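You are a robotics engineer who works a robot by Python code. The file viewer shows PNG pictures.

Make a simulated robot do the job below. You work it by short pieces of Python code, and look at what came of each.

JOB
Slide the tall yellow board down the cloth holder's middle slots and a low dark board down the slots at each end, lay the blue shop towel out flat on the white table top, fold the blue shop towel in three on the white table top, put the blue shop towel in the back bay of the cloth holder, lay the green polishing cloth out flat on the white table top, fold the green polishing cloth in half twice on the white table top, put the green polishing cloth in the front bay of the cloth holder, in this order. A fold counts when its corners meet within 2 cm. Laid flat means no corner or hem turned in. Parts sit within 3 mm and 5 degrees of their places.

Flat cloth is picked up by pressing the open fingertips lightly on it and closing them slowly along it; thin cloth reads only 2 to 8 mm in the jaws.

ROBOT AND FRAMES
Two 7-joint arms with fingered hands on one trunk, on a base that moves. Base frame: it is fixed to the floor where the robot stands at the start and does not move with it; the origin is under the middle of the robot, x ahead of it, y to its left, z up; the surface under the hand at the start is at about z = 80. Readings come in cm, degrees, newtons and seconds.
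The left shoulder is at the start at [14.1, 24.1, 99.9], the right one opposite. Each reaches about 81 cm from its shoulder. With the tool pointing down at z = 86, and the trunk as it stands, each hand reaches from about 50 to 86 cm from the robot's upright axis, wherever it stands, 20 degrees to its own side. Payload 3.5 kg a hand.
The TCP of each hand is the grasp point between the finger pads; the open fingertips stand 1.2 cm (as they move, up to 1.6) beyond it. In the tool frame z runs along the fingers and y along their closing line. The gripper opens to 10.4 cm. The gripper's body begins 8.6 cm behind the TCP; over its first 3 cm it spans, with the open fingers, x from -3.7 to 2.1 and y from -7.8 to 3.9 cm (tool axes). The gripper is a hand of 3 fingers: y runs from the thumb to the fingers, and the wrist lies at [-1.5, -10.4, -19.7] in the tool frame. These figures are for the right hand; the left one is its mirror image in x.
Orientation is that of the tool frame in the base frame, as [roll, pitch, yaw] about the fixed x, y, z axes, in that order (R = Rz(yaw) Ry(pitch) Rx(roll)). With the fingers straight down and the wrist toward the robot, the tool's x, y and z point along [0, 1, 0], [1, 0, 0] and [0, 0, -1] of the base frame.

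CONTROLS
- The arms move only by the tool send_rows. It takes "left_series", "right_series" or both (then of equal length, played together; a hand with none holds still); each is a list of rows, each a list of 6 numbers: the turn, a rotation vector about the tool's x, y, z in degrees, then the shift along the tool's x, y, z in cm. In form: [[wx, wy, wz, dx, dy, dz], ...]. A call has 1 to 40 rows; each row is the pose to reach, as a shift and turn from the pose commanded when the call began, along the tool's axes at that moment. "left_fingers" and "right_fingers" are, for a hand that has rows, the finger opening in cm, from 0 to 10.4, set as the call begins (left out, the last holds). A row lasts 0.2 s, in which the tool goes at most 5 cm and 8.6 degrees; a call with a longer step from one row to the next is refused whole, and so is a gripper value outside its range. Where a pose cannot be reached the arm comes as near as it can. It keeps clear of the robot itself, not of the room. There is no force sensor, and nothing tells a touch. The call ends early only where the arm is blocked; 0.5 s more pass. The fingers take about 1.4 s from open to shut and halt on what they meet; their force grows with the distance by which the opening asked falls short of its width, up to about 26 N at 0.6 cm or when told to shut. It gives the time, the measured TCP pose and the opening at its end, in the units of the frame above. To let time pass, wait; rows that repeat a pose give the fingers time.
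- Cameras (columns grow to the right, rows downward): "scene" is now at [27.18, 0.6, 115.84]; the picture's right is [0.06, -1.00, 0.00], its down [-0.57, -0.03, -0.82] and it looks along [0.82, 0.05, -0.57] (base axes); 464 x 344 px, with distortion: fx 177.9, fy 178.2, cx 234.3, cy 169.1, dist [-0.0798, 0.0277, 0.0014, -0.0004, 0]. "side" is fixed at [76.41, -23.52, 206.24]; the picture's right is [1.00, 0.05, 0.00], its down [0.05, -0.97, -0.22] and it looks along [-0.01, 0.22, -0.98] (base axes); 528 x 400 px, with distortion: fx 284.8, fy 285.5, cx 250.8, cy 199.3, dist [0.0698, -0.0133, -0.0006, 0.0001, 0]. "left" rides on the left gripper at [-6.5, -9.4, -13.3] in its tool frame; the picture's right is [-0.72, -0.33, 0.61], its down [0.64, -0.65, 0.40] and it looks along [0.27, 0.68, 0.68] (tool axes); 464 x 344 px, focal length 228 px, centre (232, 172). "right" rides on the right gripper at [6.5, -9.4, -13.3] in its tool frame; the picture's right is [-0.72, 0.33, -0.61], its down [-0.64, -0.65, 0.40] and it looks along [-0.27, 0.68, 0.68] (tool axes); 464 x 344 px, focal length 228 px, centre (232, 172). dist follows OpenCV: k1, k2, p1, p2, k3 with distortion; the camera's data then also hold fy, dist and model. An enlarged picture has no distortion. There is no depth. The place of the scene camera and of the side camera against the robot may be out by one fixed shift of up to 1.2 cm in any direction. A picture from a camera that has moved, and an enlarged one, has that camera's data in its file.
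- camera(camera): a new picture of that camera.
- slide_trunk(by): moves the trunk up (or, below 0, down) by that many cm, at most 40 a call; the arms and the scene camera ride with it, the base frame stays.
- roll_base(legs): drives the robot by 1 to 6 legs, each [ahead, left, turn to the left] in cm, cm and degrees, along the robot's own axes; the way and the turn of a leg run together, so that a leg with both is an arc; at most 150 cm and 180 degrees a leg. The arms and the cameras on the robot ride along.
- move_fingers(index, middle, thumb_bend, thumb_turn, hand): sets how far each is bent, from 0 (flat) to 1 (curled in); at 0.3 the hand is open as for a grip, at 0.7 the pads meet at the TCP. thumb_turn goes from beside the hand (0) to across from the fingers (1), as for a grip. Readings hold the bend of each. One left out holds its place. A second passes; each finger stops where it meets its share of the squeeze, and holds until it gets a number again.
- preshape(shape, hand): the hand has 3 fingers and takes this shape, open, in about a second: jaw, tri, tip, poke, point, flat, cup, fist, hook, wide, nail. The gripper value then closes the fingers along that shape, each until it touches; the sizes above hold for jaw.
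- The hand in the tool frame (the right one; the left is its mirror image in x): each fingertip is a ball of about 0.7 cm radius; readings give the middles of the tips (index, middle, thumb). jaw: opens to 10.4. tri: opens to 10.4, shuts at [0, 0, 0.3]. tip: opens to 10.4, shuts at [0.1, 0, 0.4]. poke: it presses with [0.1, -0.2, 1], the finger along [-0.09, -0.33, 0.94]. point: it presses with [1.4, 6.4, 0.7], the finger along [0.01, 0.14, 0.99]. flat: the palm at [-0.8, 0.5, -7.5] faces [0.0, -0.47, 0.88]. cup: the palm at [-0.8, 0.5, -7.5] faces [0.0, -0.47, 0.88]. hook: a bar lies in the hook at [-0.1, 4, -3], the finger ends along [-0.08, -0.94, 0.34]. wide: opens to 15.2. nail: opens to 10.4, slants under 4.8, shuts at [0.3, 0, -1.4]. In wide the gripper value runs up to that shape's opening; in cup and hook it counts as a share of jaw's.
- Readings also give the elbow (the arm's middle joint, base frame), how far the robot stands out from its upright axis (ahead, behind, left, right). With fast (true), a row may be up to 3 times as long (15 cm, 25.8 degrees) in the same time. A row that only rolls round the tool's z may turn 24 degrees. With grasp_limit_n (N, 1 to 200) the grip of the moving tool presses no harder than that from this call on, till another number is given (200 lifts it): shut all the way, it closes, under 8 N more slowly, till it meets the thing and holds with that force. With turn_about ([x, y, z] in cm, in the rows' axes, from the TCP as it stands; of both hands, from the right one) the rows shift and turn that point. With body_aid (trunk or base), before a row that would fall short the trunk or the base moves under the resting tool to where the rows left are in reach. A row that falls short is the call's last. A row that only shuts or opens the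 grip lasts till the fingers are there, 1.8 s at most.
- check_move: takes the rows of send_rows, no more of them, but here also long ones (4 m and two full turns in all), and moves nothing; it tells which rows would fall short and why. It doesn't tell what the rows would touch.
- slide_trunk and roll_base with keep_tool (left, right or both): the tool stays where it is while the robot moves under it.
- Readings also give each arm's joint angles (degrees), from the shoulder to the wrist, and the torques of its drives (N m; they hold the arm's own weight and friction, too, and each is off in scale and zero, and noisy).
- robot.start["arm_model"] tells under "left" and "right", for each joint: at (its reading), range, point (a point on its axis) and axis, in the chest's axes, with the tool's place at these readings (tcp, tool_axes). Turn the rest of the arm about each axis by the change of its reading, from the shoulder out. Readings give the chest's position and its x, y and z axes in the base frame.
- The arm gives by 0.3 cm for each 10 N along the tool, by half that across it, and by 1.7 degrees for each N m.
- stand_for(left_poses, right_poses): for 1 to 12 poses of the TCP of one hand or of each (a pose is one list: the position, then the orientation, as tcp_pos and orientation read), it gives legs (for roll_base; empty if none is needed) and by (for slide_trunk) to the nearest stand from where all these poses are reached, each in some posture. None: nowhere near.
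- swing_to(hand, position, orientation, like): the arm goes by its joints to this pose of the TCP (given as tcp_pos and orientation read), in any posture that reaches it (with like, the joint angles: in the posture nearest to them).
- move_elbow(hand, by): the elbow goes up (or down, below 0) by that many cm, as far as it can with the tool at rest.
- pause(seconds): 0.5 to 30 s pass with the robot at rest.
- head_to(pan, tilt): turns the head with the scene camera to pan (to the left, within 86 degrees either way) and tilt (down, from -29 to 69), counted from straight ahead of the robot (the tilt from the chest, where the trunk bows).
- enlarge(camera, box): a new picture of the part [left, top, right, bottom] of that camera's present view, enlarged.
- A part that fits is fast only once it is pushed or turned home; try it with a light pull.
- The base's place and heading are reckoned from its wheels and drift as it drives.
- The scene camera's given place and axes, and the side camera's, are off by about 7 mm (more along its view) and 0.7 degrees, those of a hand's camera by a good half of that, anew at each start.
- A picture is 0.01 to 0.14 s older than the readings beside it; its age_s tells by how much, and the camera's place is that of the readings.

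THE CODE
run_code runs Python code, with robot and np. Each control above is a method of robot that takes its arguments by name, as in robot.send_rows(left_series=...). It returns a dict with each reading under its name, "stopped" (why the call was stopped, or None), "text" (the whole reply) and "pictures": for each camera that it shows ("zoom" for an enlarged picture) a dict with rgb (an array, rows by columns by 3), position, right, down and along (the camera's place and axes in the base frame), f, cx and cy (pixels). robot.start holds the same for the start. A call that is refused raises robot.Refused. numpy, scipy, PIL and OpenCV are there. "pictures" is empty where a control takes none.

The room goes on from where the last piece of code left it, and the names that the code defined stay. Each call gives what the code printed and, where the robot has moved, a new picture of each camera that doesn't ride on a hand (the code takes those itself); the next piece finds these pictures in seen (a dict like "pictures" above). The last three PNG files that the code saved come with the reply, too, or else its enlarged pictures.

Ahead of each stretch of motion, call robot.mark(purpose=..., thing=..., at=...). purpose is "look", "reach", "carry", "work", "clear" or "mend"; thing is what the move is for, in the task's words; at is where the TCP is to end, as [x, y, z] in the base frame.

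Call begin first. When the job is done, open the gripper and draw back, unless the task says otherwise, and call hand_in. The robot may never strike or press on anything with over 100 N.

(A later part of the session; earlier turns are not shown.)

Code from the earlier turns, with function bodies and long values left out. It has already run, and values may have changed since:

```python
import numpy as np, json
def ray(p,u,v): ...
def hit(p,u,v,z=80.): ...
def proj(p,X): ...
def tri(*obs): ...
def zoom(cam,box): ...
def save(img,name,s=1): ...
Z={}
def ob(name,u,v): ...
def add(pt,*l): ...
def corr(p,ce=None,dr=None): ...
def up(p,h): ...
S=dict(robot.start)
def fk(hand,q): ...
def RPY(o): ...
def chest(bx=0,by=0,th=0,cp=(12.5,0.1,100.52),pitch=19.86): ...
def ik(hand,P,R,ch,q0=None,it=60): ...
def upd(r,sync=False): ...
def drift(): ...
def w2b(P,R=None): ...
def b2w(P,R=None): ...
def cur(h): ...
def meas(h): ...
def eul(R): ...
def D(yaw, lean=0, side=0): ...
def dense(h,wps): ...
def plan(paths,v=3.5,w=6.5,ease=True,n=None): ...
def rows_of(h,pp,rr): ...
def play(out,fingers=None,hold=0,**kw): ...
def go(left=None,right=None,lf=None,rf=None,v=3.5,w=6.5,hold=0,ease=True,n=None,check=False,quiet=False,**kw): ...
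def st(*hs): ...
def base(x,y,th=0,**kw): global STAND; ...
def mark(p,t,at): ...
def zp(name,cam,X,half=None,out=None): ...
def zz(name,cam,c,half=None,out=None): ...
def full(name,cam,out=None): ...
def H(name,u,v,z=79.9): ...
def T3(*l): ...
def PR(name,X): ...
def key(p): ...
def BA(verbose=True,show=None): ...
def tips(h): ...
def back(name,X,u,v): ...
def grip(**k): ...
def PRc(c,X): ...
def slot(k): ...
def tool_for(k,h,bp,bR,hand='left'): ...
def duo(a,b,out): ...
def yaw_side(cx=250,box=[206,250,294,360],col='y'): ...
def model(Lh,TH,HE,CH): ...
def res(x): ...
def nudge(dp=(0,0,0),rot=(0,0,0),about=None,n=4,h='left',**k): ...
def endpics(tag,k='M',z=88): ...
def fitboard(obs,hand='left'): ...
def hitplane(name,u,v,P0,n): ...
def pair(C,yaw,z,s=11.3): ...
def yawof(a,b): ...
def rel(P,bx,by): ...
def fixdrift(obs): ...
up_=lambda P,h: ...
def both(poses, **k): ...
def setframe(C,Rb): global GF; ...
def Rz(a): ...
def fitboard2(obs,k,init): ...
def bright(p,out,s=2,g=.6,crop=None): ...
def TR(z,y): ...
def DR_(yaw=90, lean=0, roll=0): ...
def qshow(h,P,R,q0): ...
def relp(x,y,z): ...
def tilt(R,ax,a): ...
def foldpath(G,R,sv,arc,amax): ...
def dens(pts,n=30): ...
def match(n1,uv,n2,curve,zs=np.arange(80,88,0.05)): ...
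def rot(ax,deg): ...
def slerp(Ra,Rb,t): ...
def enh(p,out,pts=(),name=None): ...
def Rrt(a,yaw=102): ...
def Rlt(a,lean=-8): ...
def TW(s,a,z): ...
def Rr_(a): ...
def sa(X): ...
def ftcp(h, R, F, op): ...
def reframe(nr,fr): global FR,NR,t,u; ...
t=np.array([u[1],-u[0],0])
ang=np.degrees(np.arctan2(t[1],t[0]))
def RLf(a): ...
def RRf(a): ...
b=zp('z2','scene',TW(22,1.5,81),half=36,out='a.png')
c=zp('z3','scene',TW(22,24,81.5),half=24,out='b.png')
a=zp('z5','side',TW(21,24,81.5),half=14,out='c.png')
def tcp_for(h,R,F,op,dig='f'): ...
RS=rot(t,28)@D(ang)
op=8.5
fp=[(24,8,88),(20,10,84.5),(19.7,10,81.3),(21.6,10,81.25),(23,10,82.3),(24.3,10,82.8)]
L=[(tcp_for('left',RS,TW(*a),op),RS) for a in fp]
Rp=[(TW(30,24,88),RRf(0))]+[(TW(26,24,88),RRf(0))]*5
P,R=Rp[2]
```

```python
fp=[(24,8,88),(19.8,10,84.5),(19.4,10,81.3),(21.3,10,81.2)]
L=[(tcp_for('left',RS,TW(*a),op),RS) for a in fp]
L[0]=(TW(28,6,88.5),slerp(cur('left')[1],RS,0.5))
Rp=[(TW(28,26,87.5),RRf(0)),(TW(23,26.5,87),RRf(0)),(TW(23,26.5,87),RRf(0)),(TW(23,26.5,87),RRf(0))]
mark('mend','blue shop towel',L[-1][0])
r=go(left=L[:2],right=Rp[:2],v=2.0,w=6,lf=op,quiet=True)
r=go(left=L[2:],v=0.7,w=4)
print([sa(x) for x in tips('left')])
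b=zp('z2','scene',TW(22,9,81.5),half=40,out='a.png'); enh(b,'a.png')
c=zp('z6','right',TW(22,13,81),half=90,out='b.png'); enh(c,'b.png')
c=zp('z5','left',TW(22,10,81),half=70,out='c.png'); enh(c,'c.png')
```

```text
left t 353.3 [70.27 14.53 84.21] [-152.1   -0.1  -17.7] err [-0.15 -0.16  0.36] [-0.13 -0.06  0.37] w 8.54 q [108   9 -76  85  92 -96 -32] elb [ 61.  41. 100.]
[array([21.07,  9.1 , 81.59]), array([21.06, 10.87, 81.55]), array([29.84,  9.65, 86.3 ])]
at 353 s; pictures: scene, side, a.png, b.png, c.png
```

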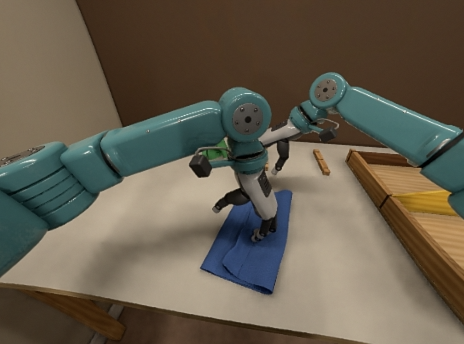

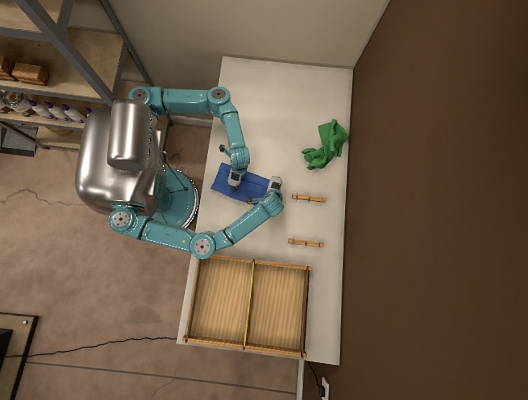

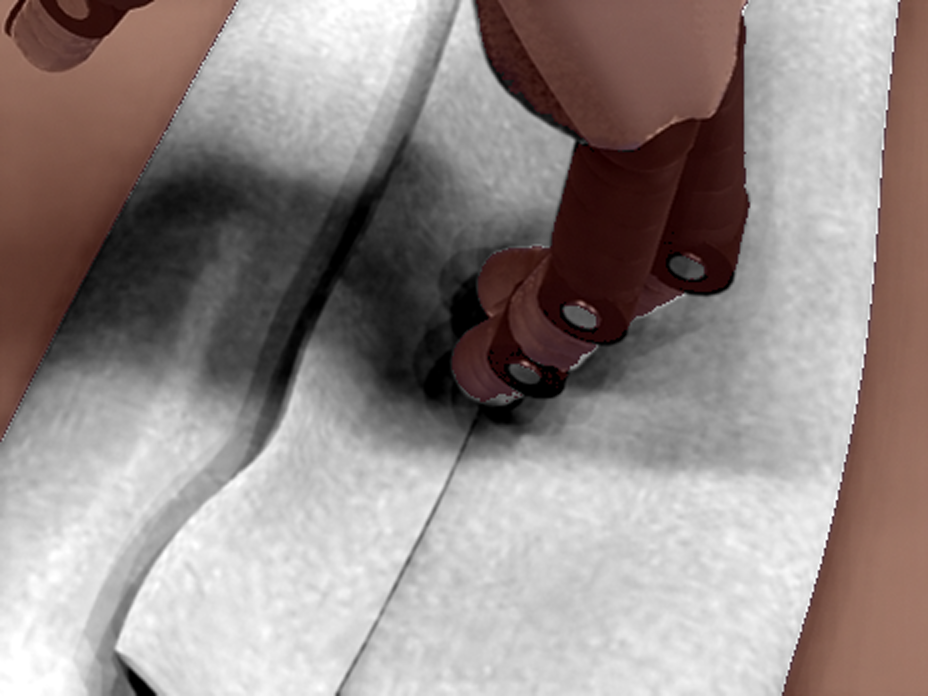

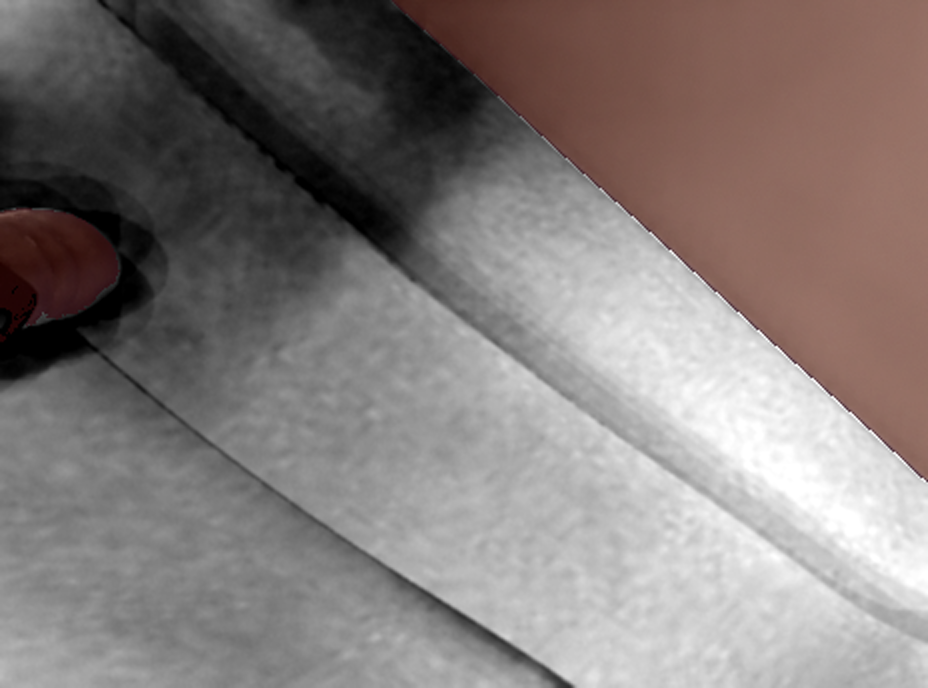

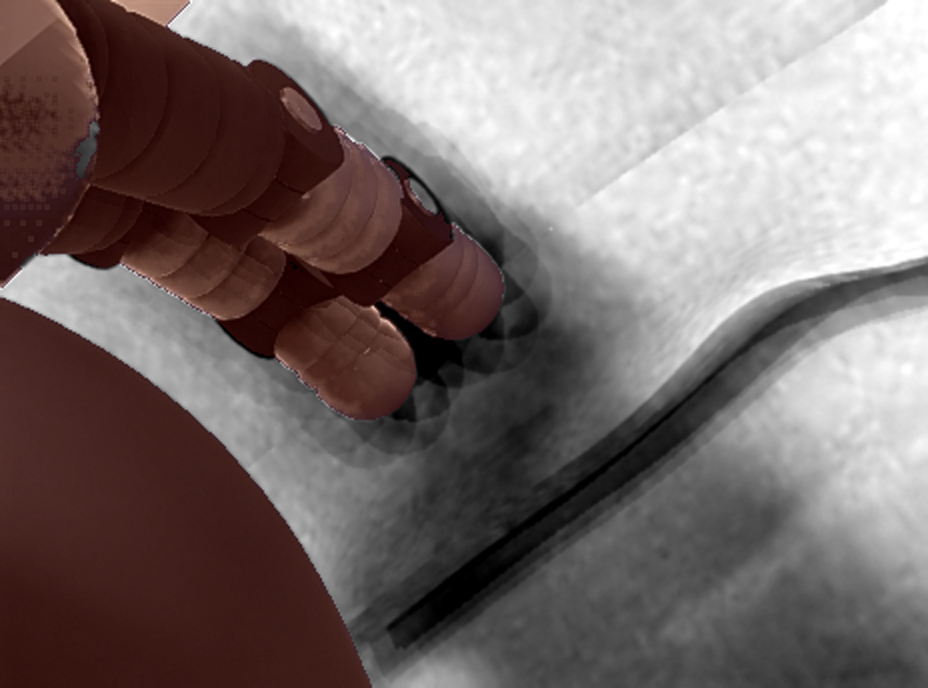

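```python
st()
```

```text
left t 353.3 [70.27 14.53 84.21] [-152.1   -0.1  -17.7] err [-0.15 -0.16  0.36] [-0.13 -0.06  0.37] w 8.54 q [108   9 -76  85  92 -96 -32] elb [ 61.  41. 100.]
right t 353.3 [85.39  7.14 87.21] [-179.8   -0.3  163.9] err [-0.18  0.02  0.21] [-0.11  0.34 -0.1 ] w 1.82 q [110  19 -75  58 104 -73 -36] elb [ 61. -16. 101.]
at 353 s; pictures: none, as the robot has not moved
```

```python
p=zp('s1','scene',TW(21,12,81),half=45); enh(Z['s1'],'a.png')
p=full('l1','left'); bright(p,'b.png')
p=full('r1','right'); bright(p,'c.png')
print([sa(x) for x in tips('left')])
```

```text
[array([21.07,  9.1 , 81.59]), array([21.06, 10.87, 81.55]), array([29.84,  9.65, 86.3 ])]
at 353 s; pictures: a.png, b.png, c.png
```

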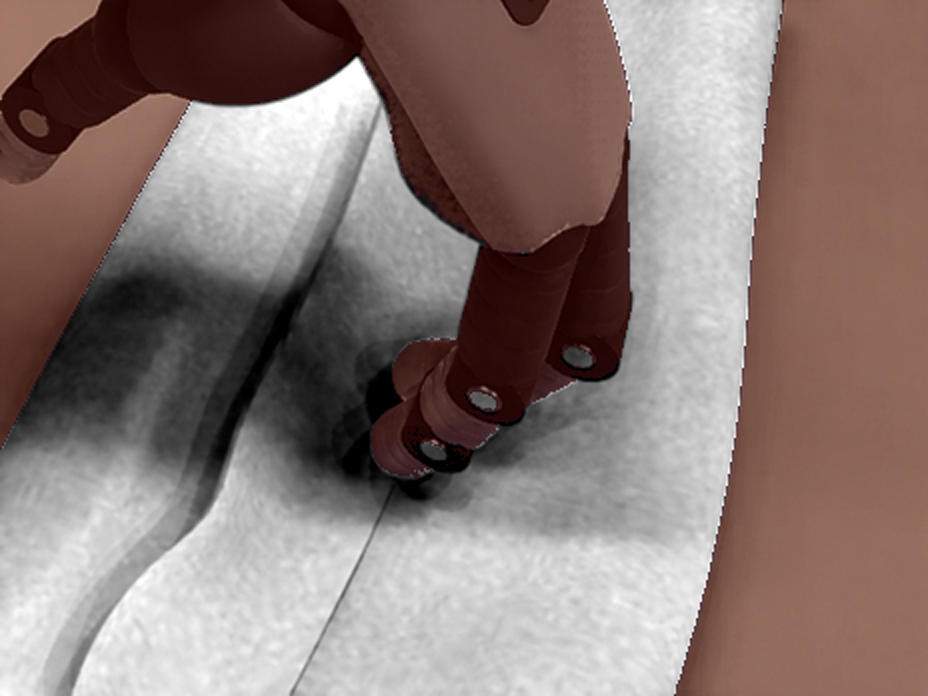

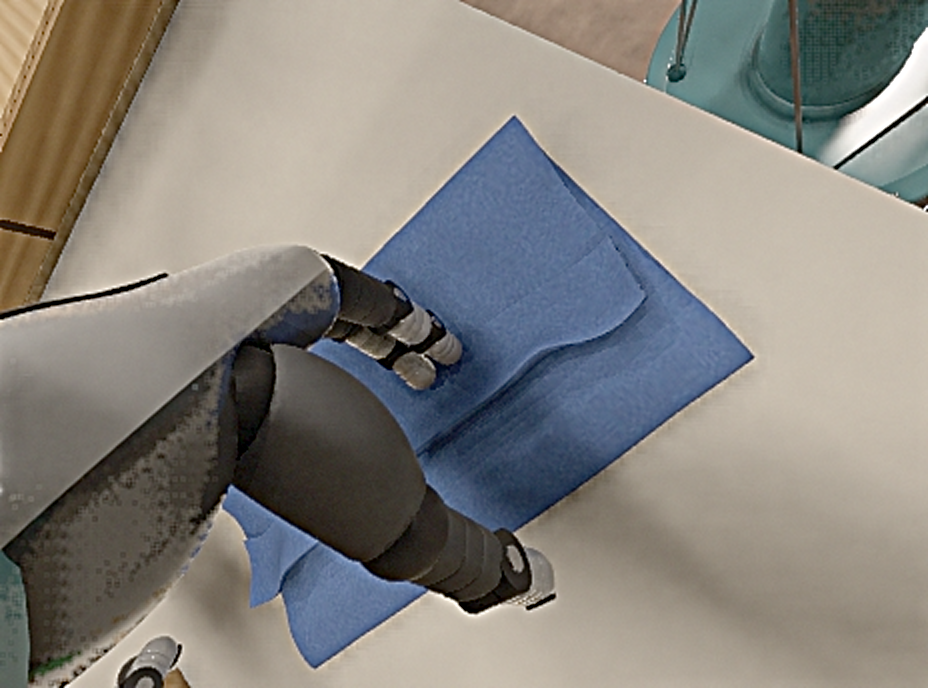

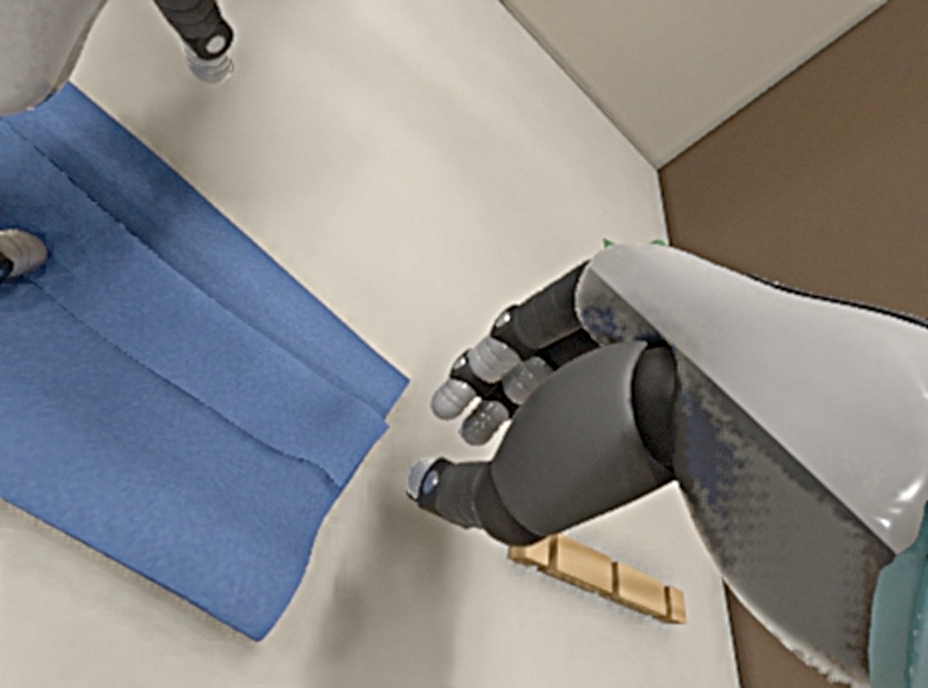

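```python
print(S['left_fingertips'],S['right_fingertips'])
print(TW(20.8,3,81),TW(20.8,22.5,81))
for nm,uv in (('l1',(612,236)),('l1',(520,280)),('l1',(646,295)),('r1',(340,487)),('r1',(300,459)),('r1',(200,403)),('r1',(388,428)),('r1',(263,641)),('r1',(409,381)),('l1',(515,117)),('l1',(753,357))):
    print(nm,uv,sa(H(nm,*uv,80.9)))
RL=D(ang); RR=D(180+ang)
r=go(left=[(TW(22,8,86),slerp(cur('left')[1],RL,.5)),(TW(20.9,3,84),RL),(TW(20.9,3,81.5),RL),(TW(24.5,3,81.4),RL)],right=[(TW(22,25,86),RR),(TW(20.4,22.5,84),RR),(TW(20.4,22.5,81.5),RR),(TW(24,22.5,81.4),RR)],check=True)
```

```text
[[-0.59, 4.96, 0.34], [1.18, 5.0, 0.37], [0.02, -4.99, 0.28]] [[0.6, 1.57, 0.43], [-1.07, 1.56, 0.37], [-0.01, -1.6, 0.3]]
[62.54 12.32 81.  ] [81.08  6.27 81.  ]
l1 (612, 236) [22.43  0.97 80.9 ]
l1 (520, 280) [21.16  5.   80.9 ]
l1 (646, 295) [25.19  1.58 80.9 ]
r1 (340, 487) [21.31 25.34 80.9 ]
r1 (300, 459) [21.24 23.17 80.9 ]
r1 (200, 403) [20.62 18.64 80.9 ]
r1 (388, 428) [25.14 25.79 80.9 ]
r1 (263, 641) [15.3  26.01 80.9 ]
r1 (409, 381) [28.22 25.39 80.9 ]
l1 (515, 117) [15.17  0.45 80.9 ]
l1 (753, 357) [29.38  0.36 80.9 ]
check 8 every row is in reach
left fingertips at the last pose, as now bent (base frame): [[60.7, 12.9, 81.2], [62.3, 12.4, 81.2], [64.2, 22.2, 81.3]]
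right fingertips at the last pose, as now bent (base frame): [[81.1, 12.9, 81.0], [82.7, 12.4, 81.0], [80.7, 9.7, 81.2]]
at 353 s; pictures: scene, side
```

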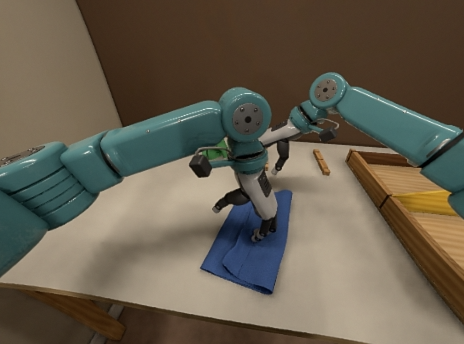

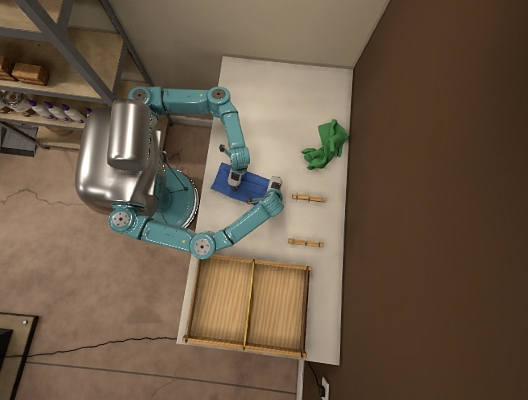

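```python
RL=D(ang); RR=rot(t,2)@D(180+ang)
print('thumb-side dz',(RR@np.array([0,-1.8,0]))[2])
if (RR@np.array([0,-1.8,0]))[2]>0: RR=rot(t,-2)@D(180+ang)
mark('mend','blue shop towel',TW(20.9,3,81.5))
P0,R0=cur('left')
r=go(left=[(P0+[-1.5,-0.5,1.8],slerp(R0,RL,.3)),(TW(21.5,4,85),slerp(R0,RL,.85)),(TW(20.9,3,83.2),RL),(TW(20.9,3,81.5),RL)],
     right=[(TW(22,25,86.3),RR),(TW(20.6,23,84.8),RR),(TW(20.3,22.5,83.2),RR),(TW(20.3,22.5,81.5),RR)],lf=2.0,rf=2.0,v=2.2,hold=1)
print([sa(x) for x in tips('left')],[sa(x) for x in tips('right')])
p=zp('s1','scene',TW(22,8,81),half=45); enh(Z['s1'],'a.png')
p=full('l1','left'); bright(p,'b.png')
p=full('r1','right'); bright(p,'c.png')
```

```text
thumb-side dz -0.06281909406450197
left t 355.4 [62.58 12.32 81.73] [-179.8   -0.1  -17.9] err [ 0.01 -0.09  0.23] [ 0.16 -0.16  0.17] w 1.84 q [ 92  24 -66 108  96 -78 -28] elb [58. 49. 93.]
right t 355.4 [80.91  5.89 81.58] [178.    0.2 161.9] err [-0.01  0.1   0.08] [-0.06 -0.19 -0.03] w 2.07 q [103  32 -77  82  99 -62 -26] elb [ 58. -23.  97.]
[array([19.49,  2.49, 81.32]), array([19.31,  4.17, 81.45]), array([22.17,  2.88, 81.41])] [array([22.07, 21.82, 81.27]), array([22.07, 23.51, 81.21]), array([18.6 , 22.5 , 81.24])]
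at 356 s; pictures: scene, side, a.png, b.png, c.png
```

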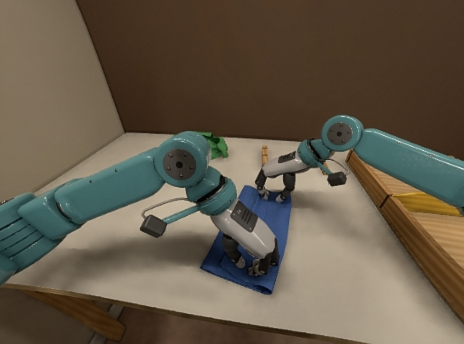

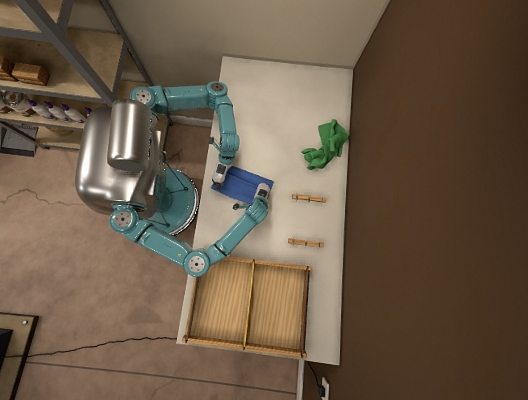

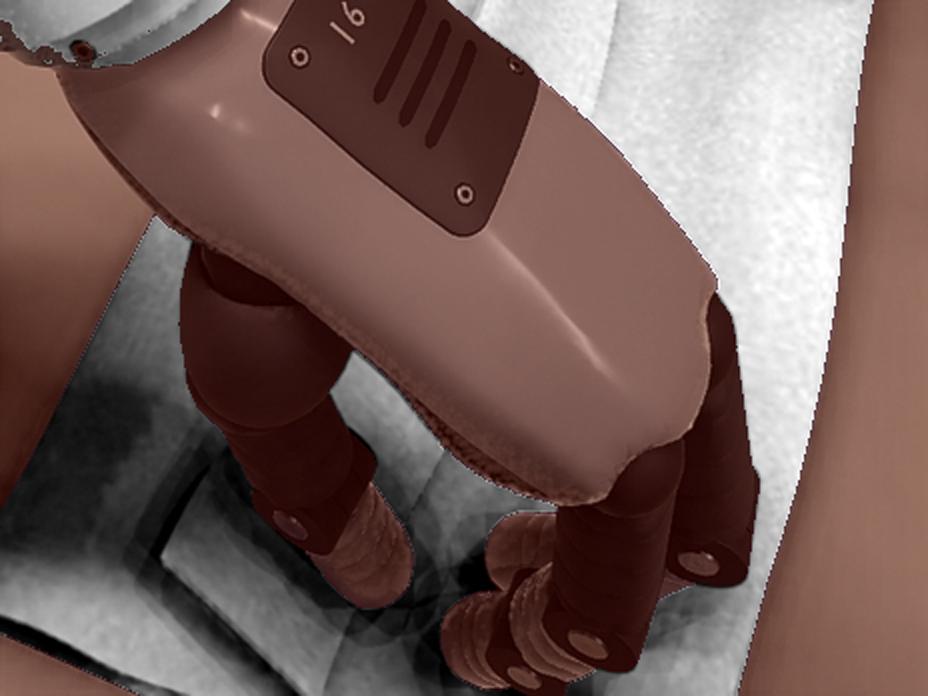

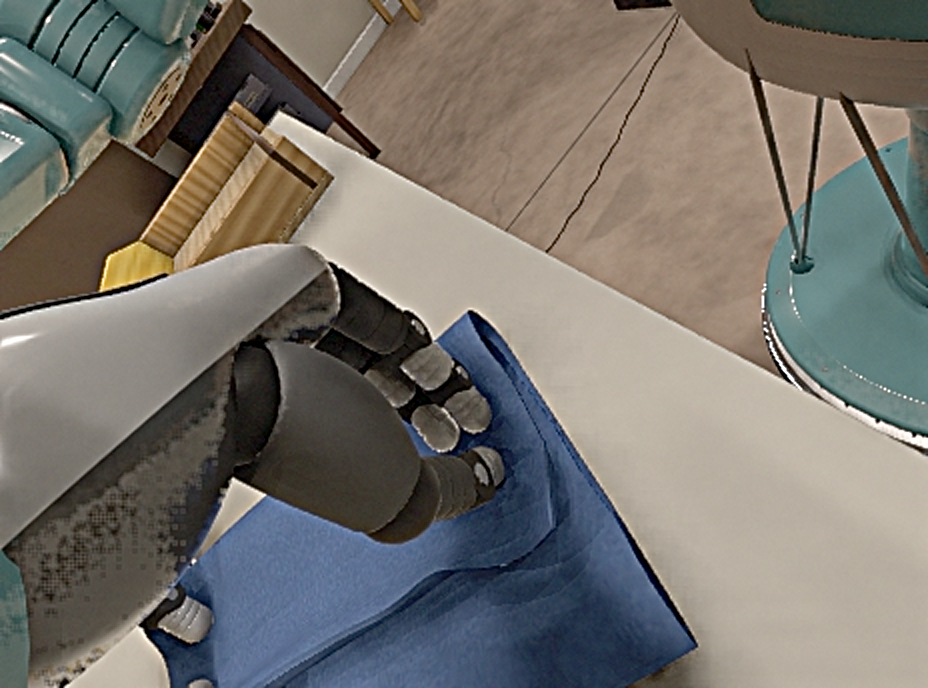

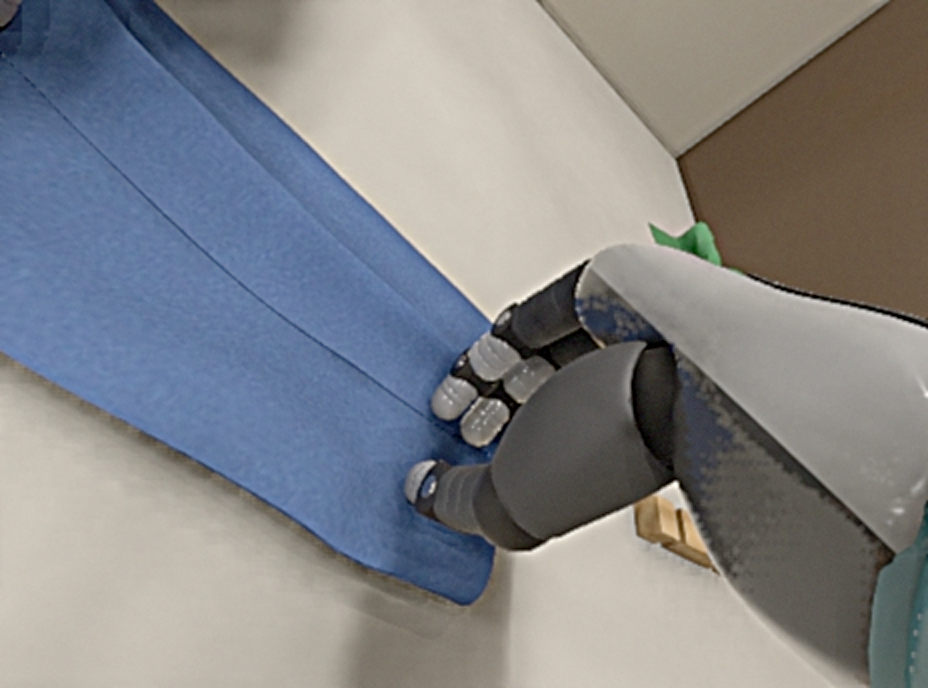

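```python
RR2=rot(t,1)@D(180+ang) if (rot(t,1)@D(180+ang)@np.array([0,-1.8,0]))[2]<0 else rot(t,-1)@D(180+ang)
mark('mend','blue shop towel',TW(22.8,3,81.45))
r=go(left=[(TW(22.8,3,81.45),RL)],right=[(TW(22.2,22.5,81.35),RR2)],lf=5.8,rf=5.8,n=2,ease=False,hold=1)
print([sa(x) for x in tips('left')],[sa(x) for x in tips('right')])
p=zp('s1','scene',TW(23,8,81),half=45); enh(Z['s1'],'a.png')
p=full('l1','left'); bright(p,'b.png')
p=full('r1','right'); bright(p,'c.png')
```

```text
left t 356.7 [63.14 14.15 81.69] [-179.8   -0.1  -17.9] err [-0.03 -0.07  0.24] [ 0.16 -0.16  0.17] w 5.63 q [ 91  26 -65 108  97 -78 -30] elb [57. 50. 92.]
right t 356.7 [81.55  7.74 81.56] [179.    0.1 162. ] err [0.03 0.14 0.21] [-0.03 -0.1   0.07] w 5.24 q [104  28 -79  78  99 -62 -26] elb [ 59. -21.  98.]
[array([19.12,  2.36, 81.24]), array([19.09,  4.14, 81.31]), array([26.43,  3.02, 81.47])] [array([25.01, 21.94, 81.28]), array([26.11, 23.62, 81.28]), array([19.37, 22.44, 81.16])]
at 357 s; pictures: scene, side, a.png, b.png, c.png
```

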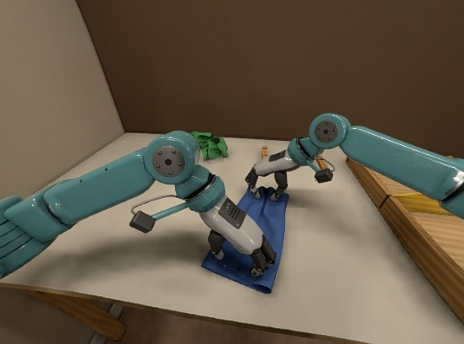

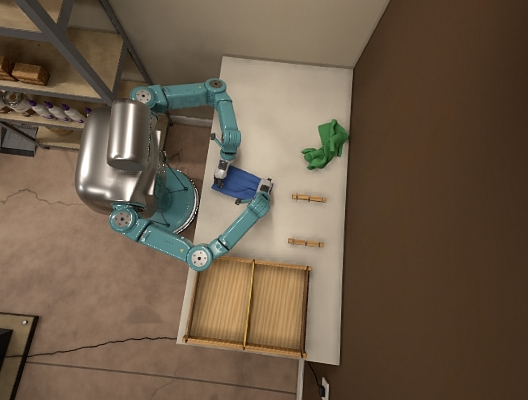

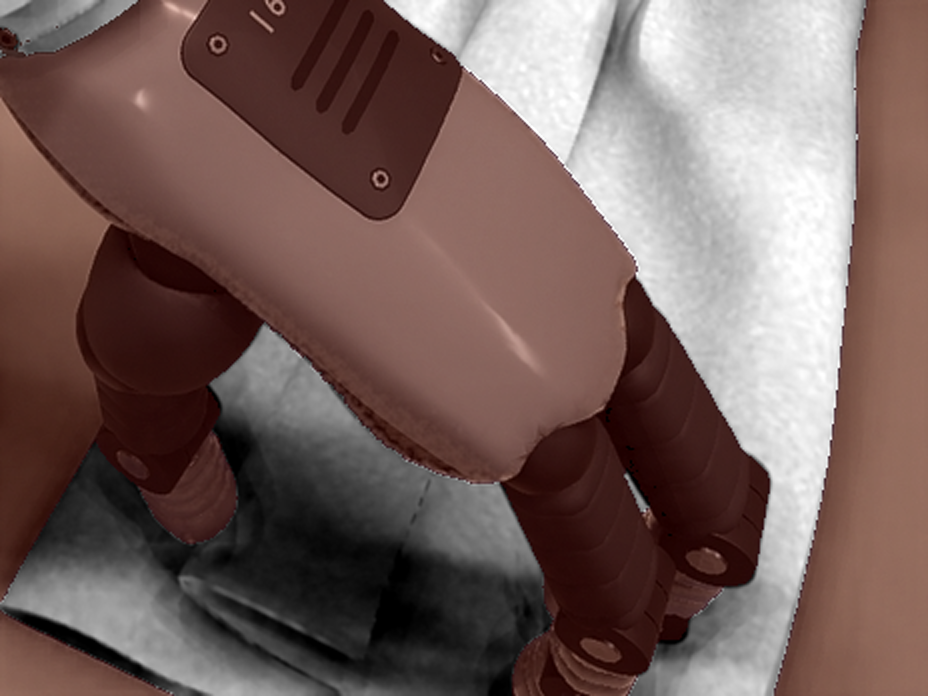

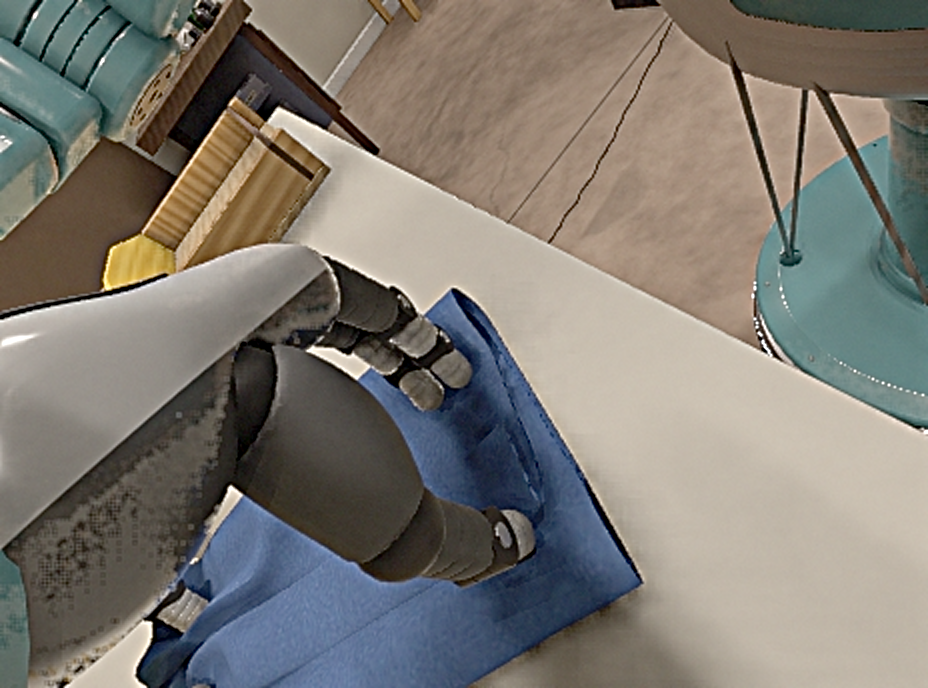

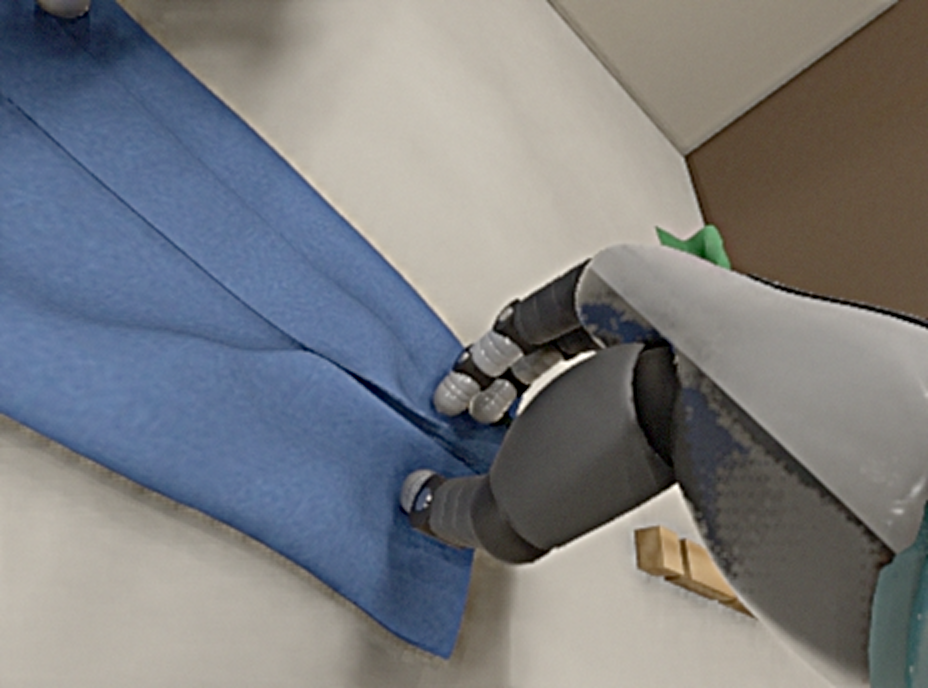

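```python
p=zp('r2','right',TW(23,20,81),half=70); enh(Z['r2'],'a.png')
p=zp('s2','scene',TW(22,19,81),half=32); enh(Z['s2'],'b.png')
p=zp('l2','left',TW(23,2,81),half=65); enh(Z['l2'],'c.png')
for nm,uv in (('r1',(446,659)),('r1',(480,474)),('r1',(380,392)),('r1',(300,348)),('r1',(100,180)),('l1',(455,289)),('l1',(641,584)),('l1',(503,420)),('l1',(541,515))):
    print(nm,uv,sa(H(nm,*uv,80.9)))
```

```text
r1 (446, 659) [16.02 25.64 80.9 ]
r1 (480, 474) [22.16 24.61 80.9 ]
r1 (380, 392) [22.23 19.36 80.9 ]
r1 (300, 348) [21.6  16.18 80.9 ]
r1 (100, 180) [21.9   8.61 80.9 ]
l1 (455, 289) [14.74  1.16 80.9 ]
l1 (641, 584) [29.67  0.55 80.9 ]
l1 (503, 420) [22.66  2.02 80.9 ]
l1 (541, 515) [26.53  2.33 80.9 ]
at 357 s; pictures: a.png, b.png, c.png
```

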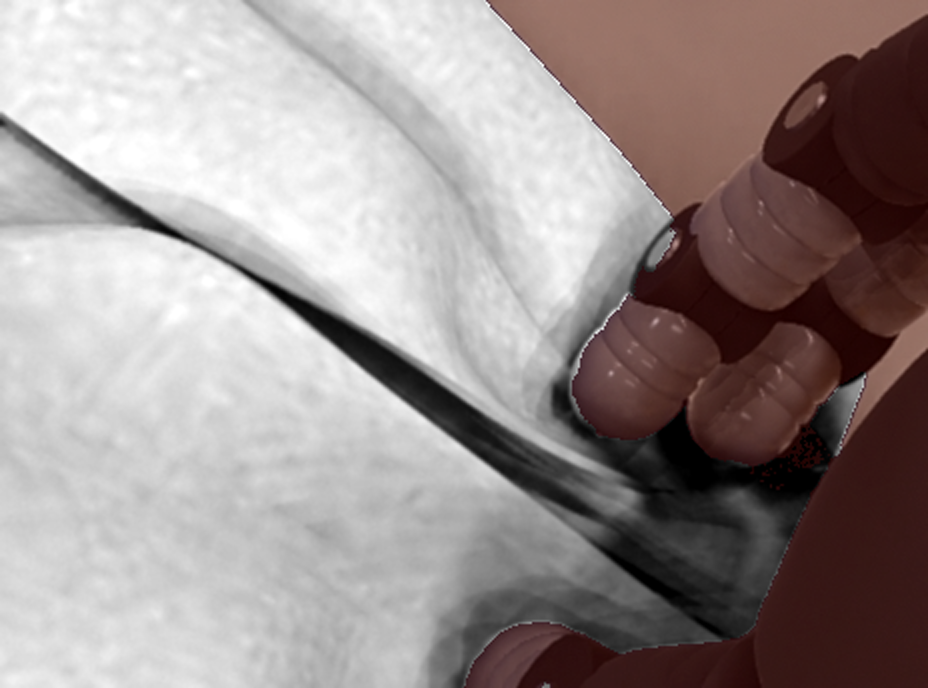

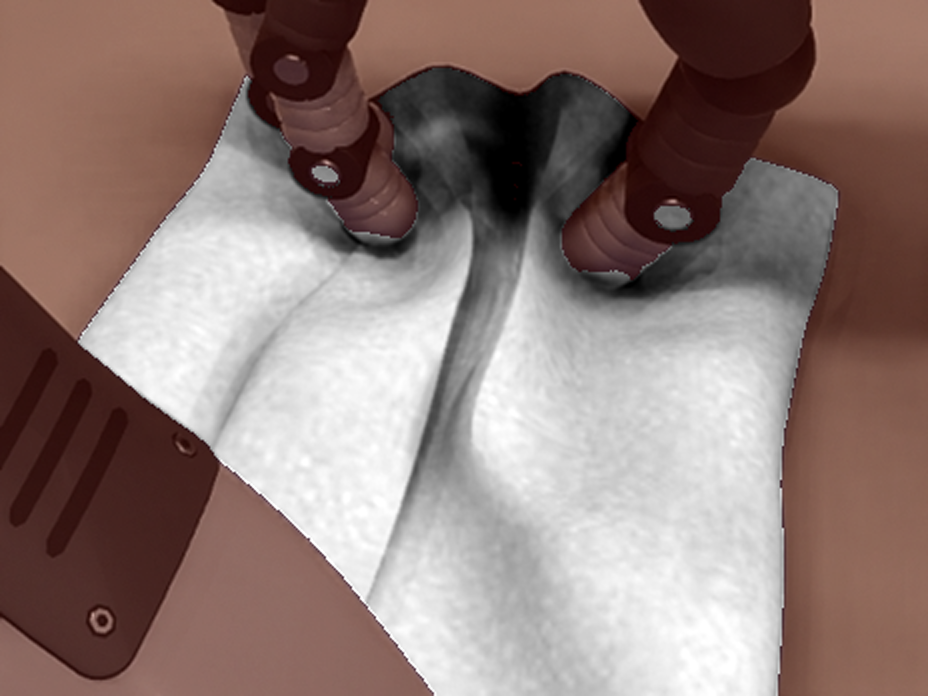

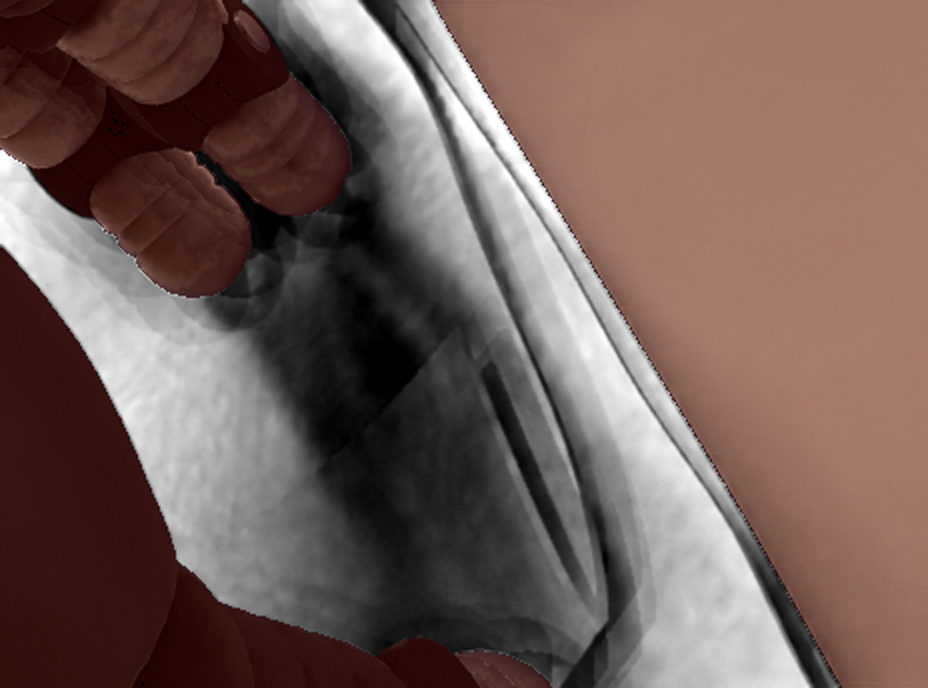

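```python
RR=D(180+ang)
mark('mend','blue shop towel',TW(22.8,22.3,83.6))
r=go(right=[(TW(22.5,22.4,83.6),RR)],n=2,ease=False)
r=go(right=[(TW(22.8,22.3,83.6),RR)],rf=3.4,n=1,ease=False)
print([sa(x) for x in tips('right')])
p=zp('r2','right',TW(23,20,81),half=70); enh(Z['r2'],'a.png')
p=zp('s2','scene',TW(22,19,81),half=32); enh(Z['s2'],'b.png')
p=zp('l2','left',TW(23,20,81),half=50); enh(Z['l2'],'c.png')
```

```text
right t 358.3 [81.48  7.95 83.75] [-180.    -0.3  161.9] err [-0.03  0.03  0.15] [ 0.09  0.29 -0.03] w 4.07 q [106  26 -78  77  99 -65 -24] elb [ 59. -20.  99.]
right t 359.3 [81.46  8.3  83.64] [180.   -0.3 161.8] err [-0.06  0.06  0.04] [ 0.09  0.29 -0.13] w 3.73 q [106  26 -78  77  99 -65 -24] elb [ 59. -20.  99.]
[array([25.39, 21.75, 83.23]), array([25.22, 23.32, 83.18]), array([20.06, 22.29, 83.33])]
at 359 s; pictures: scene, side, a.png, b.png, c.png
```

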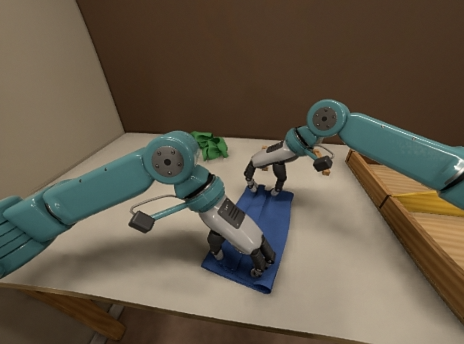

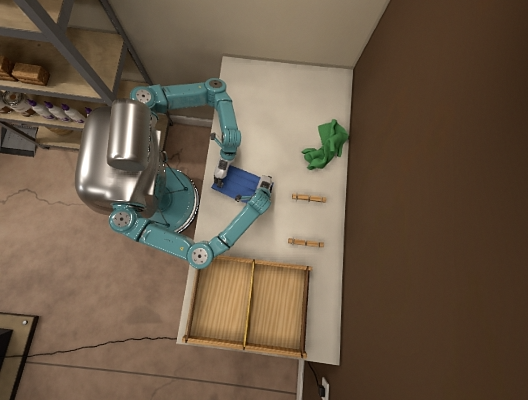

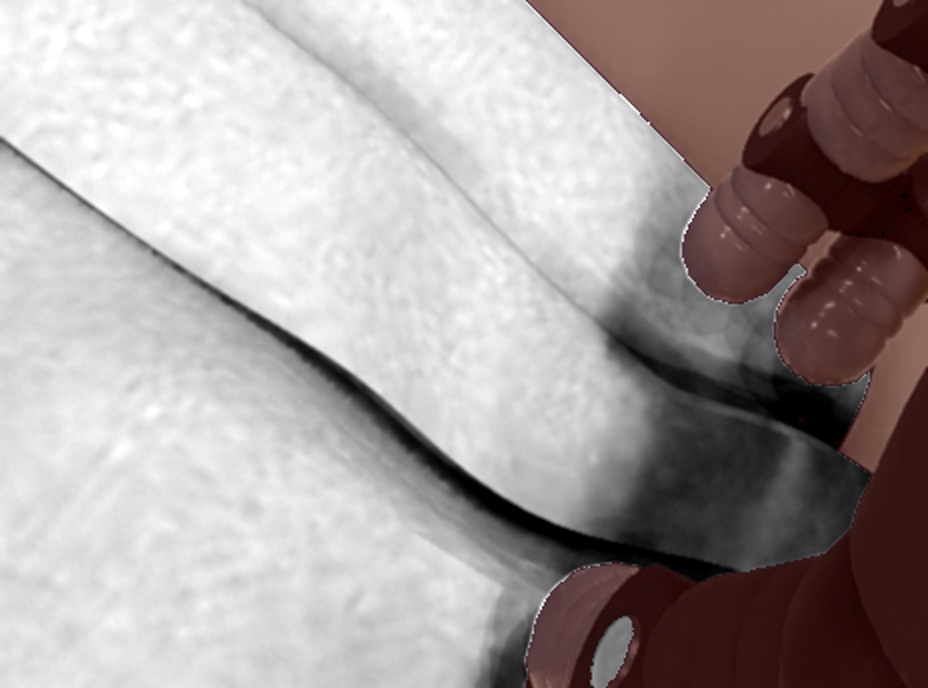

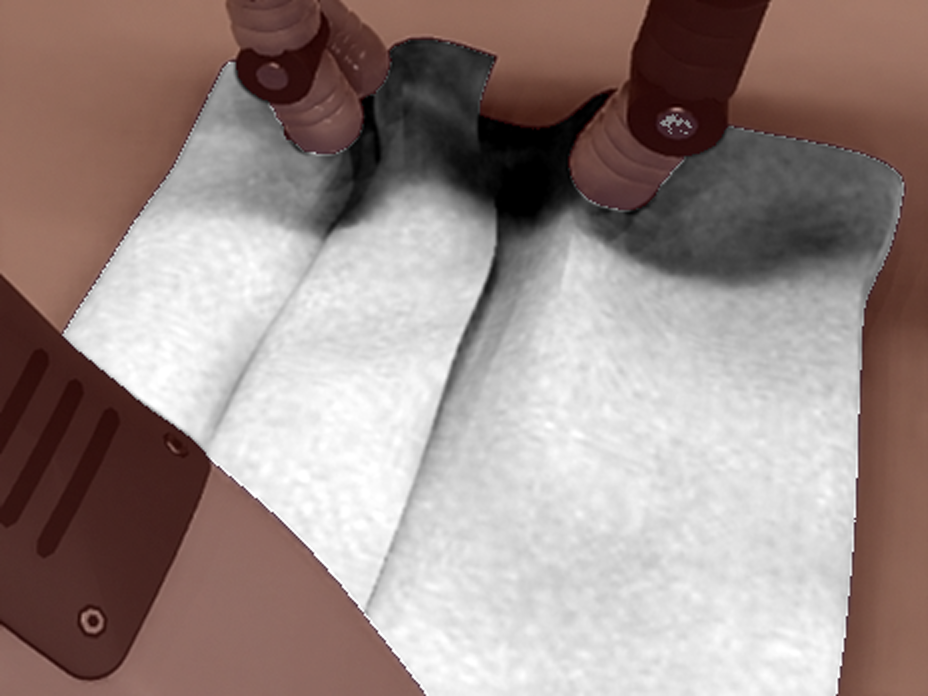

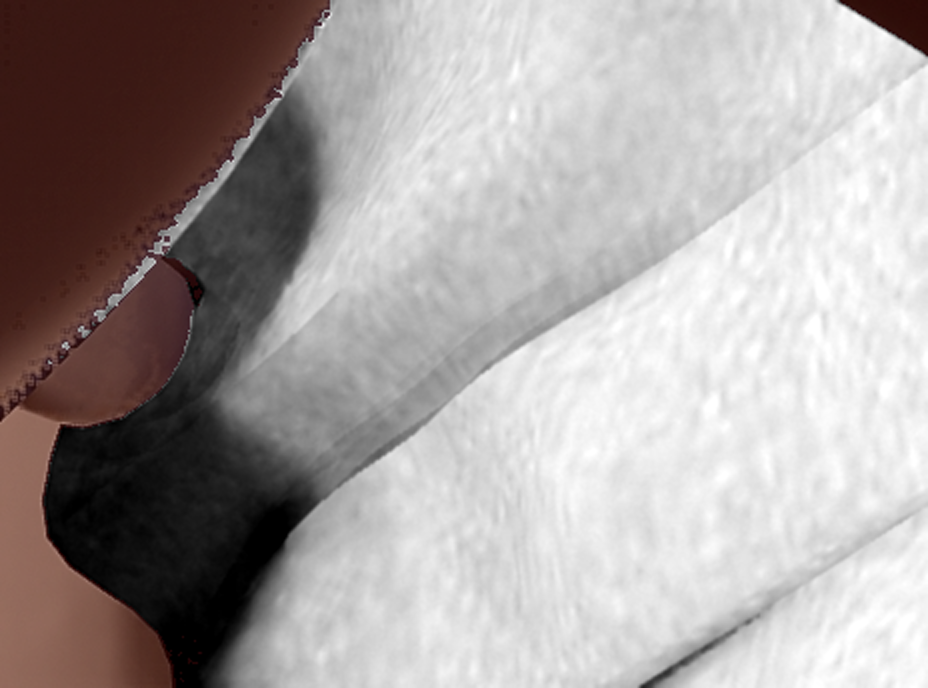

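```python
curve=[(370,605),(400,530),(430,430),(460,345),(490,270),(497,220),(485,160),(479,115),(487,85),(496,57)]
for uv in [(0,138),(150,248),(310,348),(400,410),(460,470),(540,517),(620,540),(740,571)]:
    try: 
        m=match('r2',uv,'s2',curve,np.arange(80.3,85.5,0.05)); print(uv,m)
    except Exception as e: print(e)
for z in (81,82,83,84): print(z,'corner',sa(H('s2',496,57,z)),'valley',sa(H('s2',530,127,z)),'hump',sa(H('s2',610,92,z)),'kink',sa(H('s2',400,45,z)))
p=zp('d2','side',TW(23,20,81),half=22); bright(Z['d2'],'a.png')
p=zp('s3','scene',TW(23,24,82),half=15); bright(Z['s3'],'b.png')
p=full('r1','right'); bright(p,'c.png')
```

```text
(0, 138) (array([73.65,  9.8 , 80.3 ]), np.float64(17.1))
(150, 248) (array([75.57,  9.18, 80.3 ]), np.float64(16.5))
(310, 348) (array([77.71,  8.68, 80.3 ]), np.float64(7.4))
(400, 410) (array([79.01,  8.32, 80.3 ]), np.float64(4.2))
(460, 470) (array([79.96,  7.83, 80.3 ]), np.float64(11.1))
(540, 517) (array([81.17,  7.58, 80.3 ]), np.float64(5.1))
(620, 540) (array([82.27,  7.54, 80.5 ]), np.float64(1.1))
(740, 571) (array([84.21,  7.64, 80.5 ]), np.float64(0.7))
81 corner [23.31 27.06 81.  ] valley [22.2  25.22 81.  ] hump [20.94 26.84 81.  ] kink [25.23 26.7  81.  ]
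82 corner [23.14 25.86 82.  ] valley [22.06 24.08 82.  ] hump [20.83 25.65 82.  ] kink [25.   25.52 82.  ]
83 corner [22.96 24.67 83.  ] valley [21.91 22.94 83.  ] hump [20.73 24.46 83.  ] kink [24.76 24.34 83.  ]
84 corner [22.78 23.47 84.  ] valley [21.77 21.8  84.  ] hump [20.62 23.28 84.  ] kink [24.53 23.15 84.  ]
at 359 s; pictures: a.png, b.png, c.png
```

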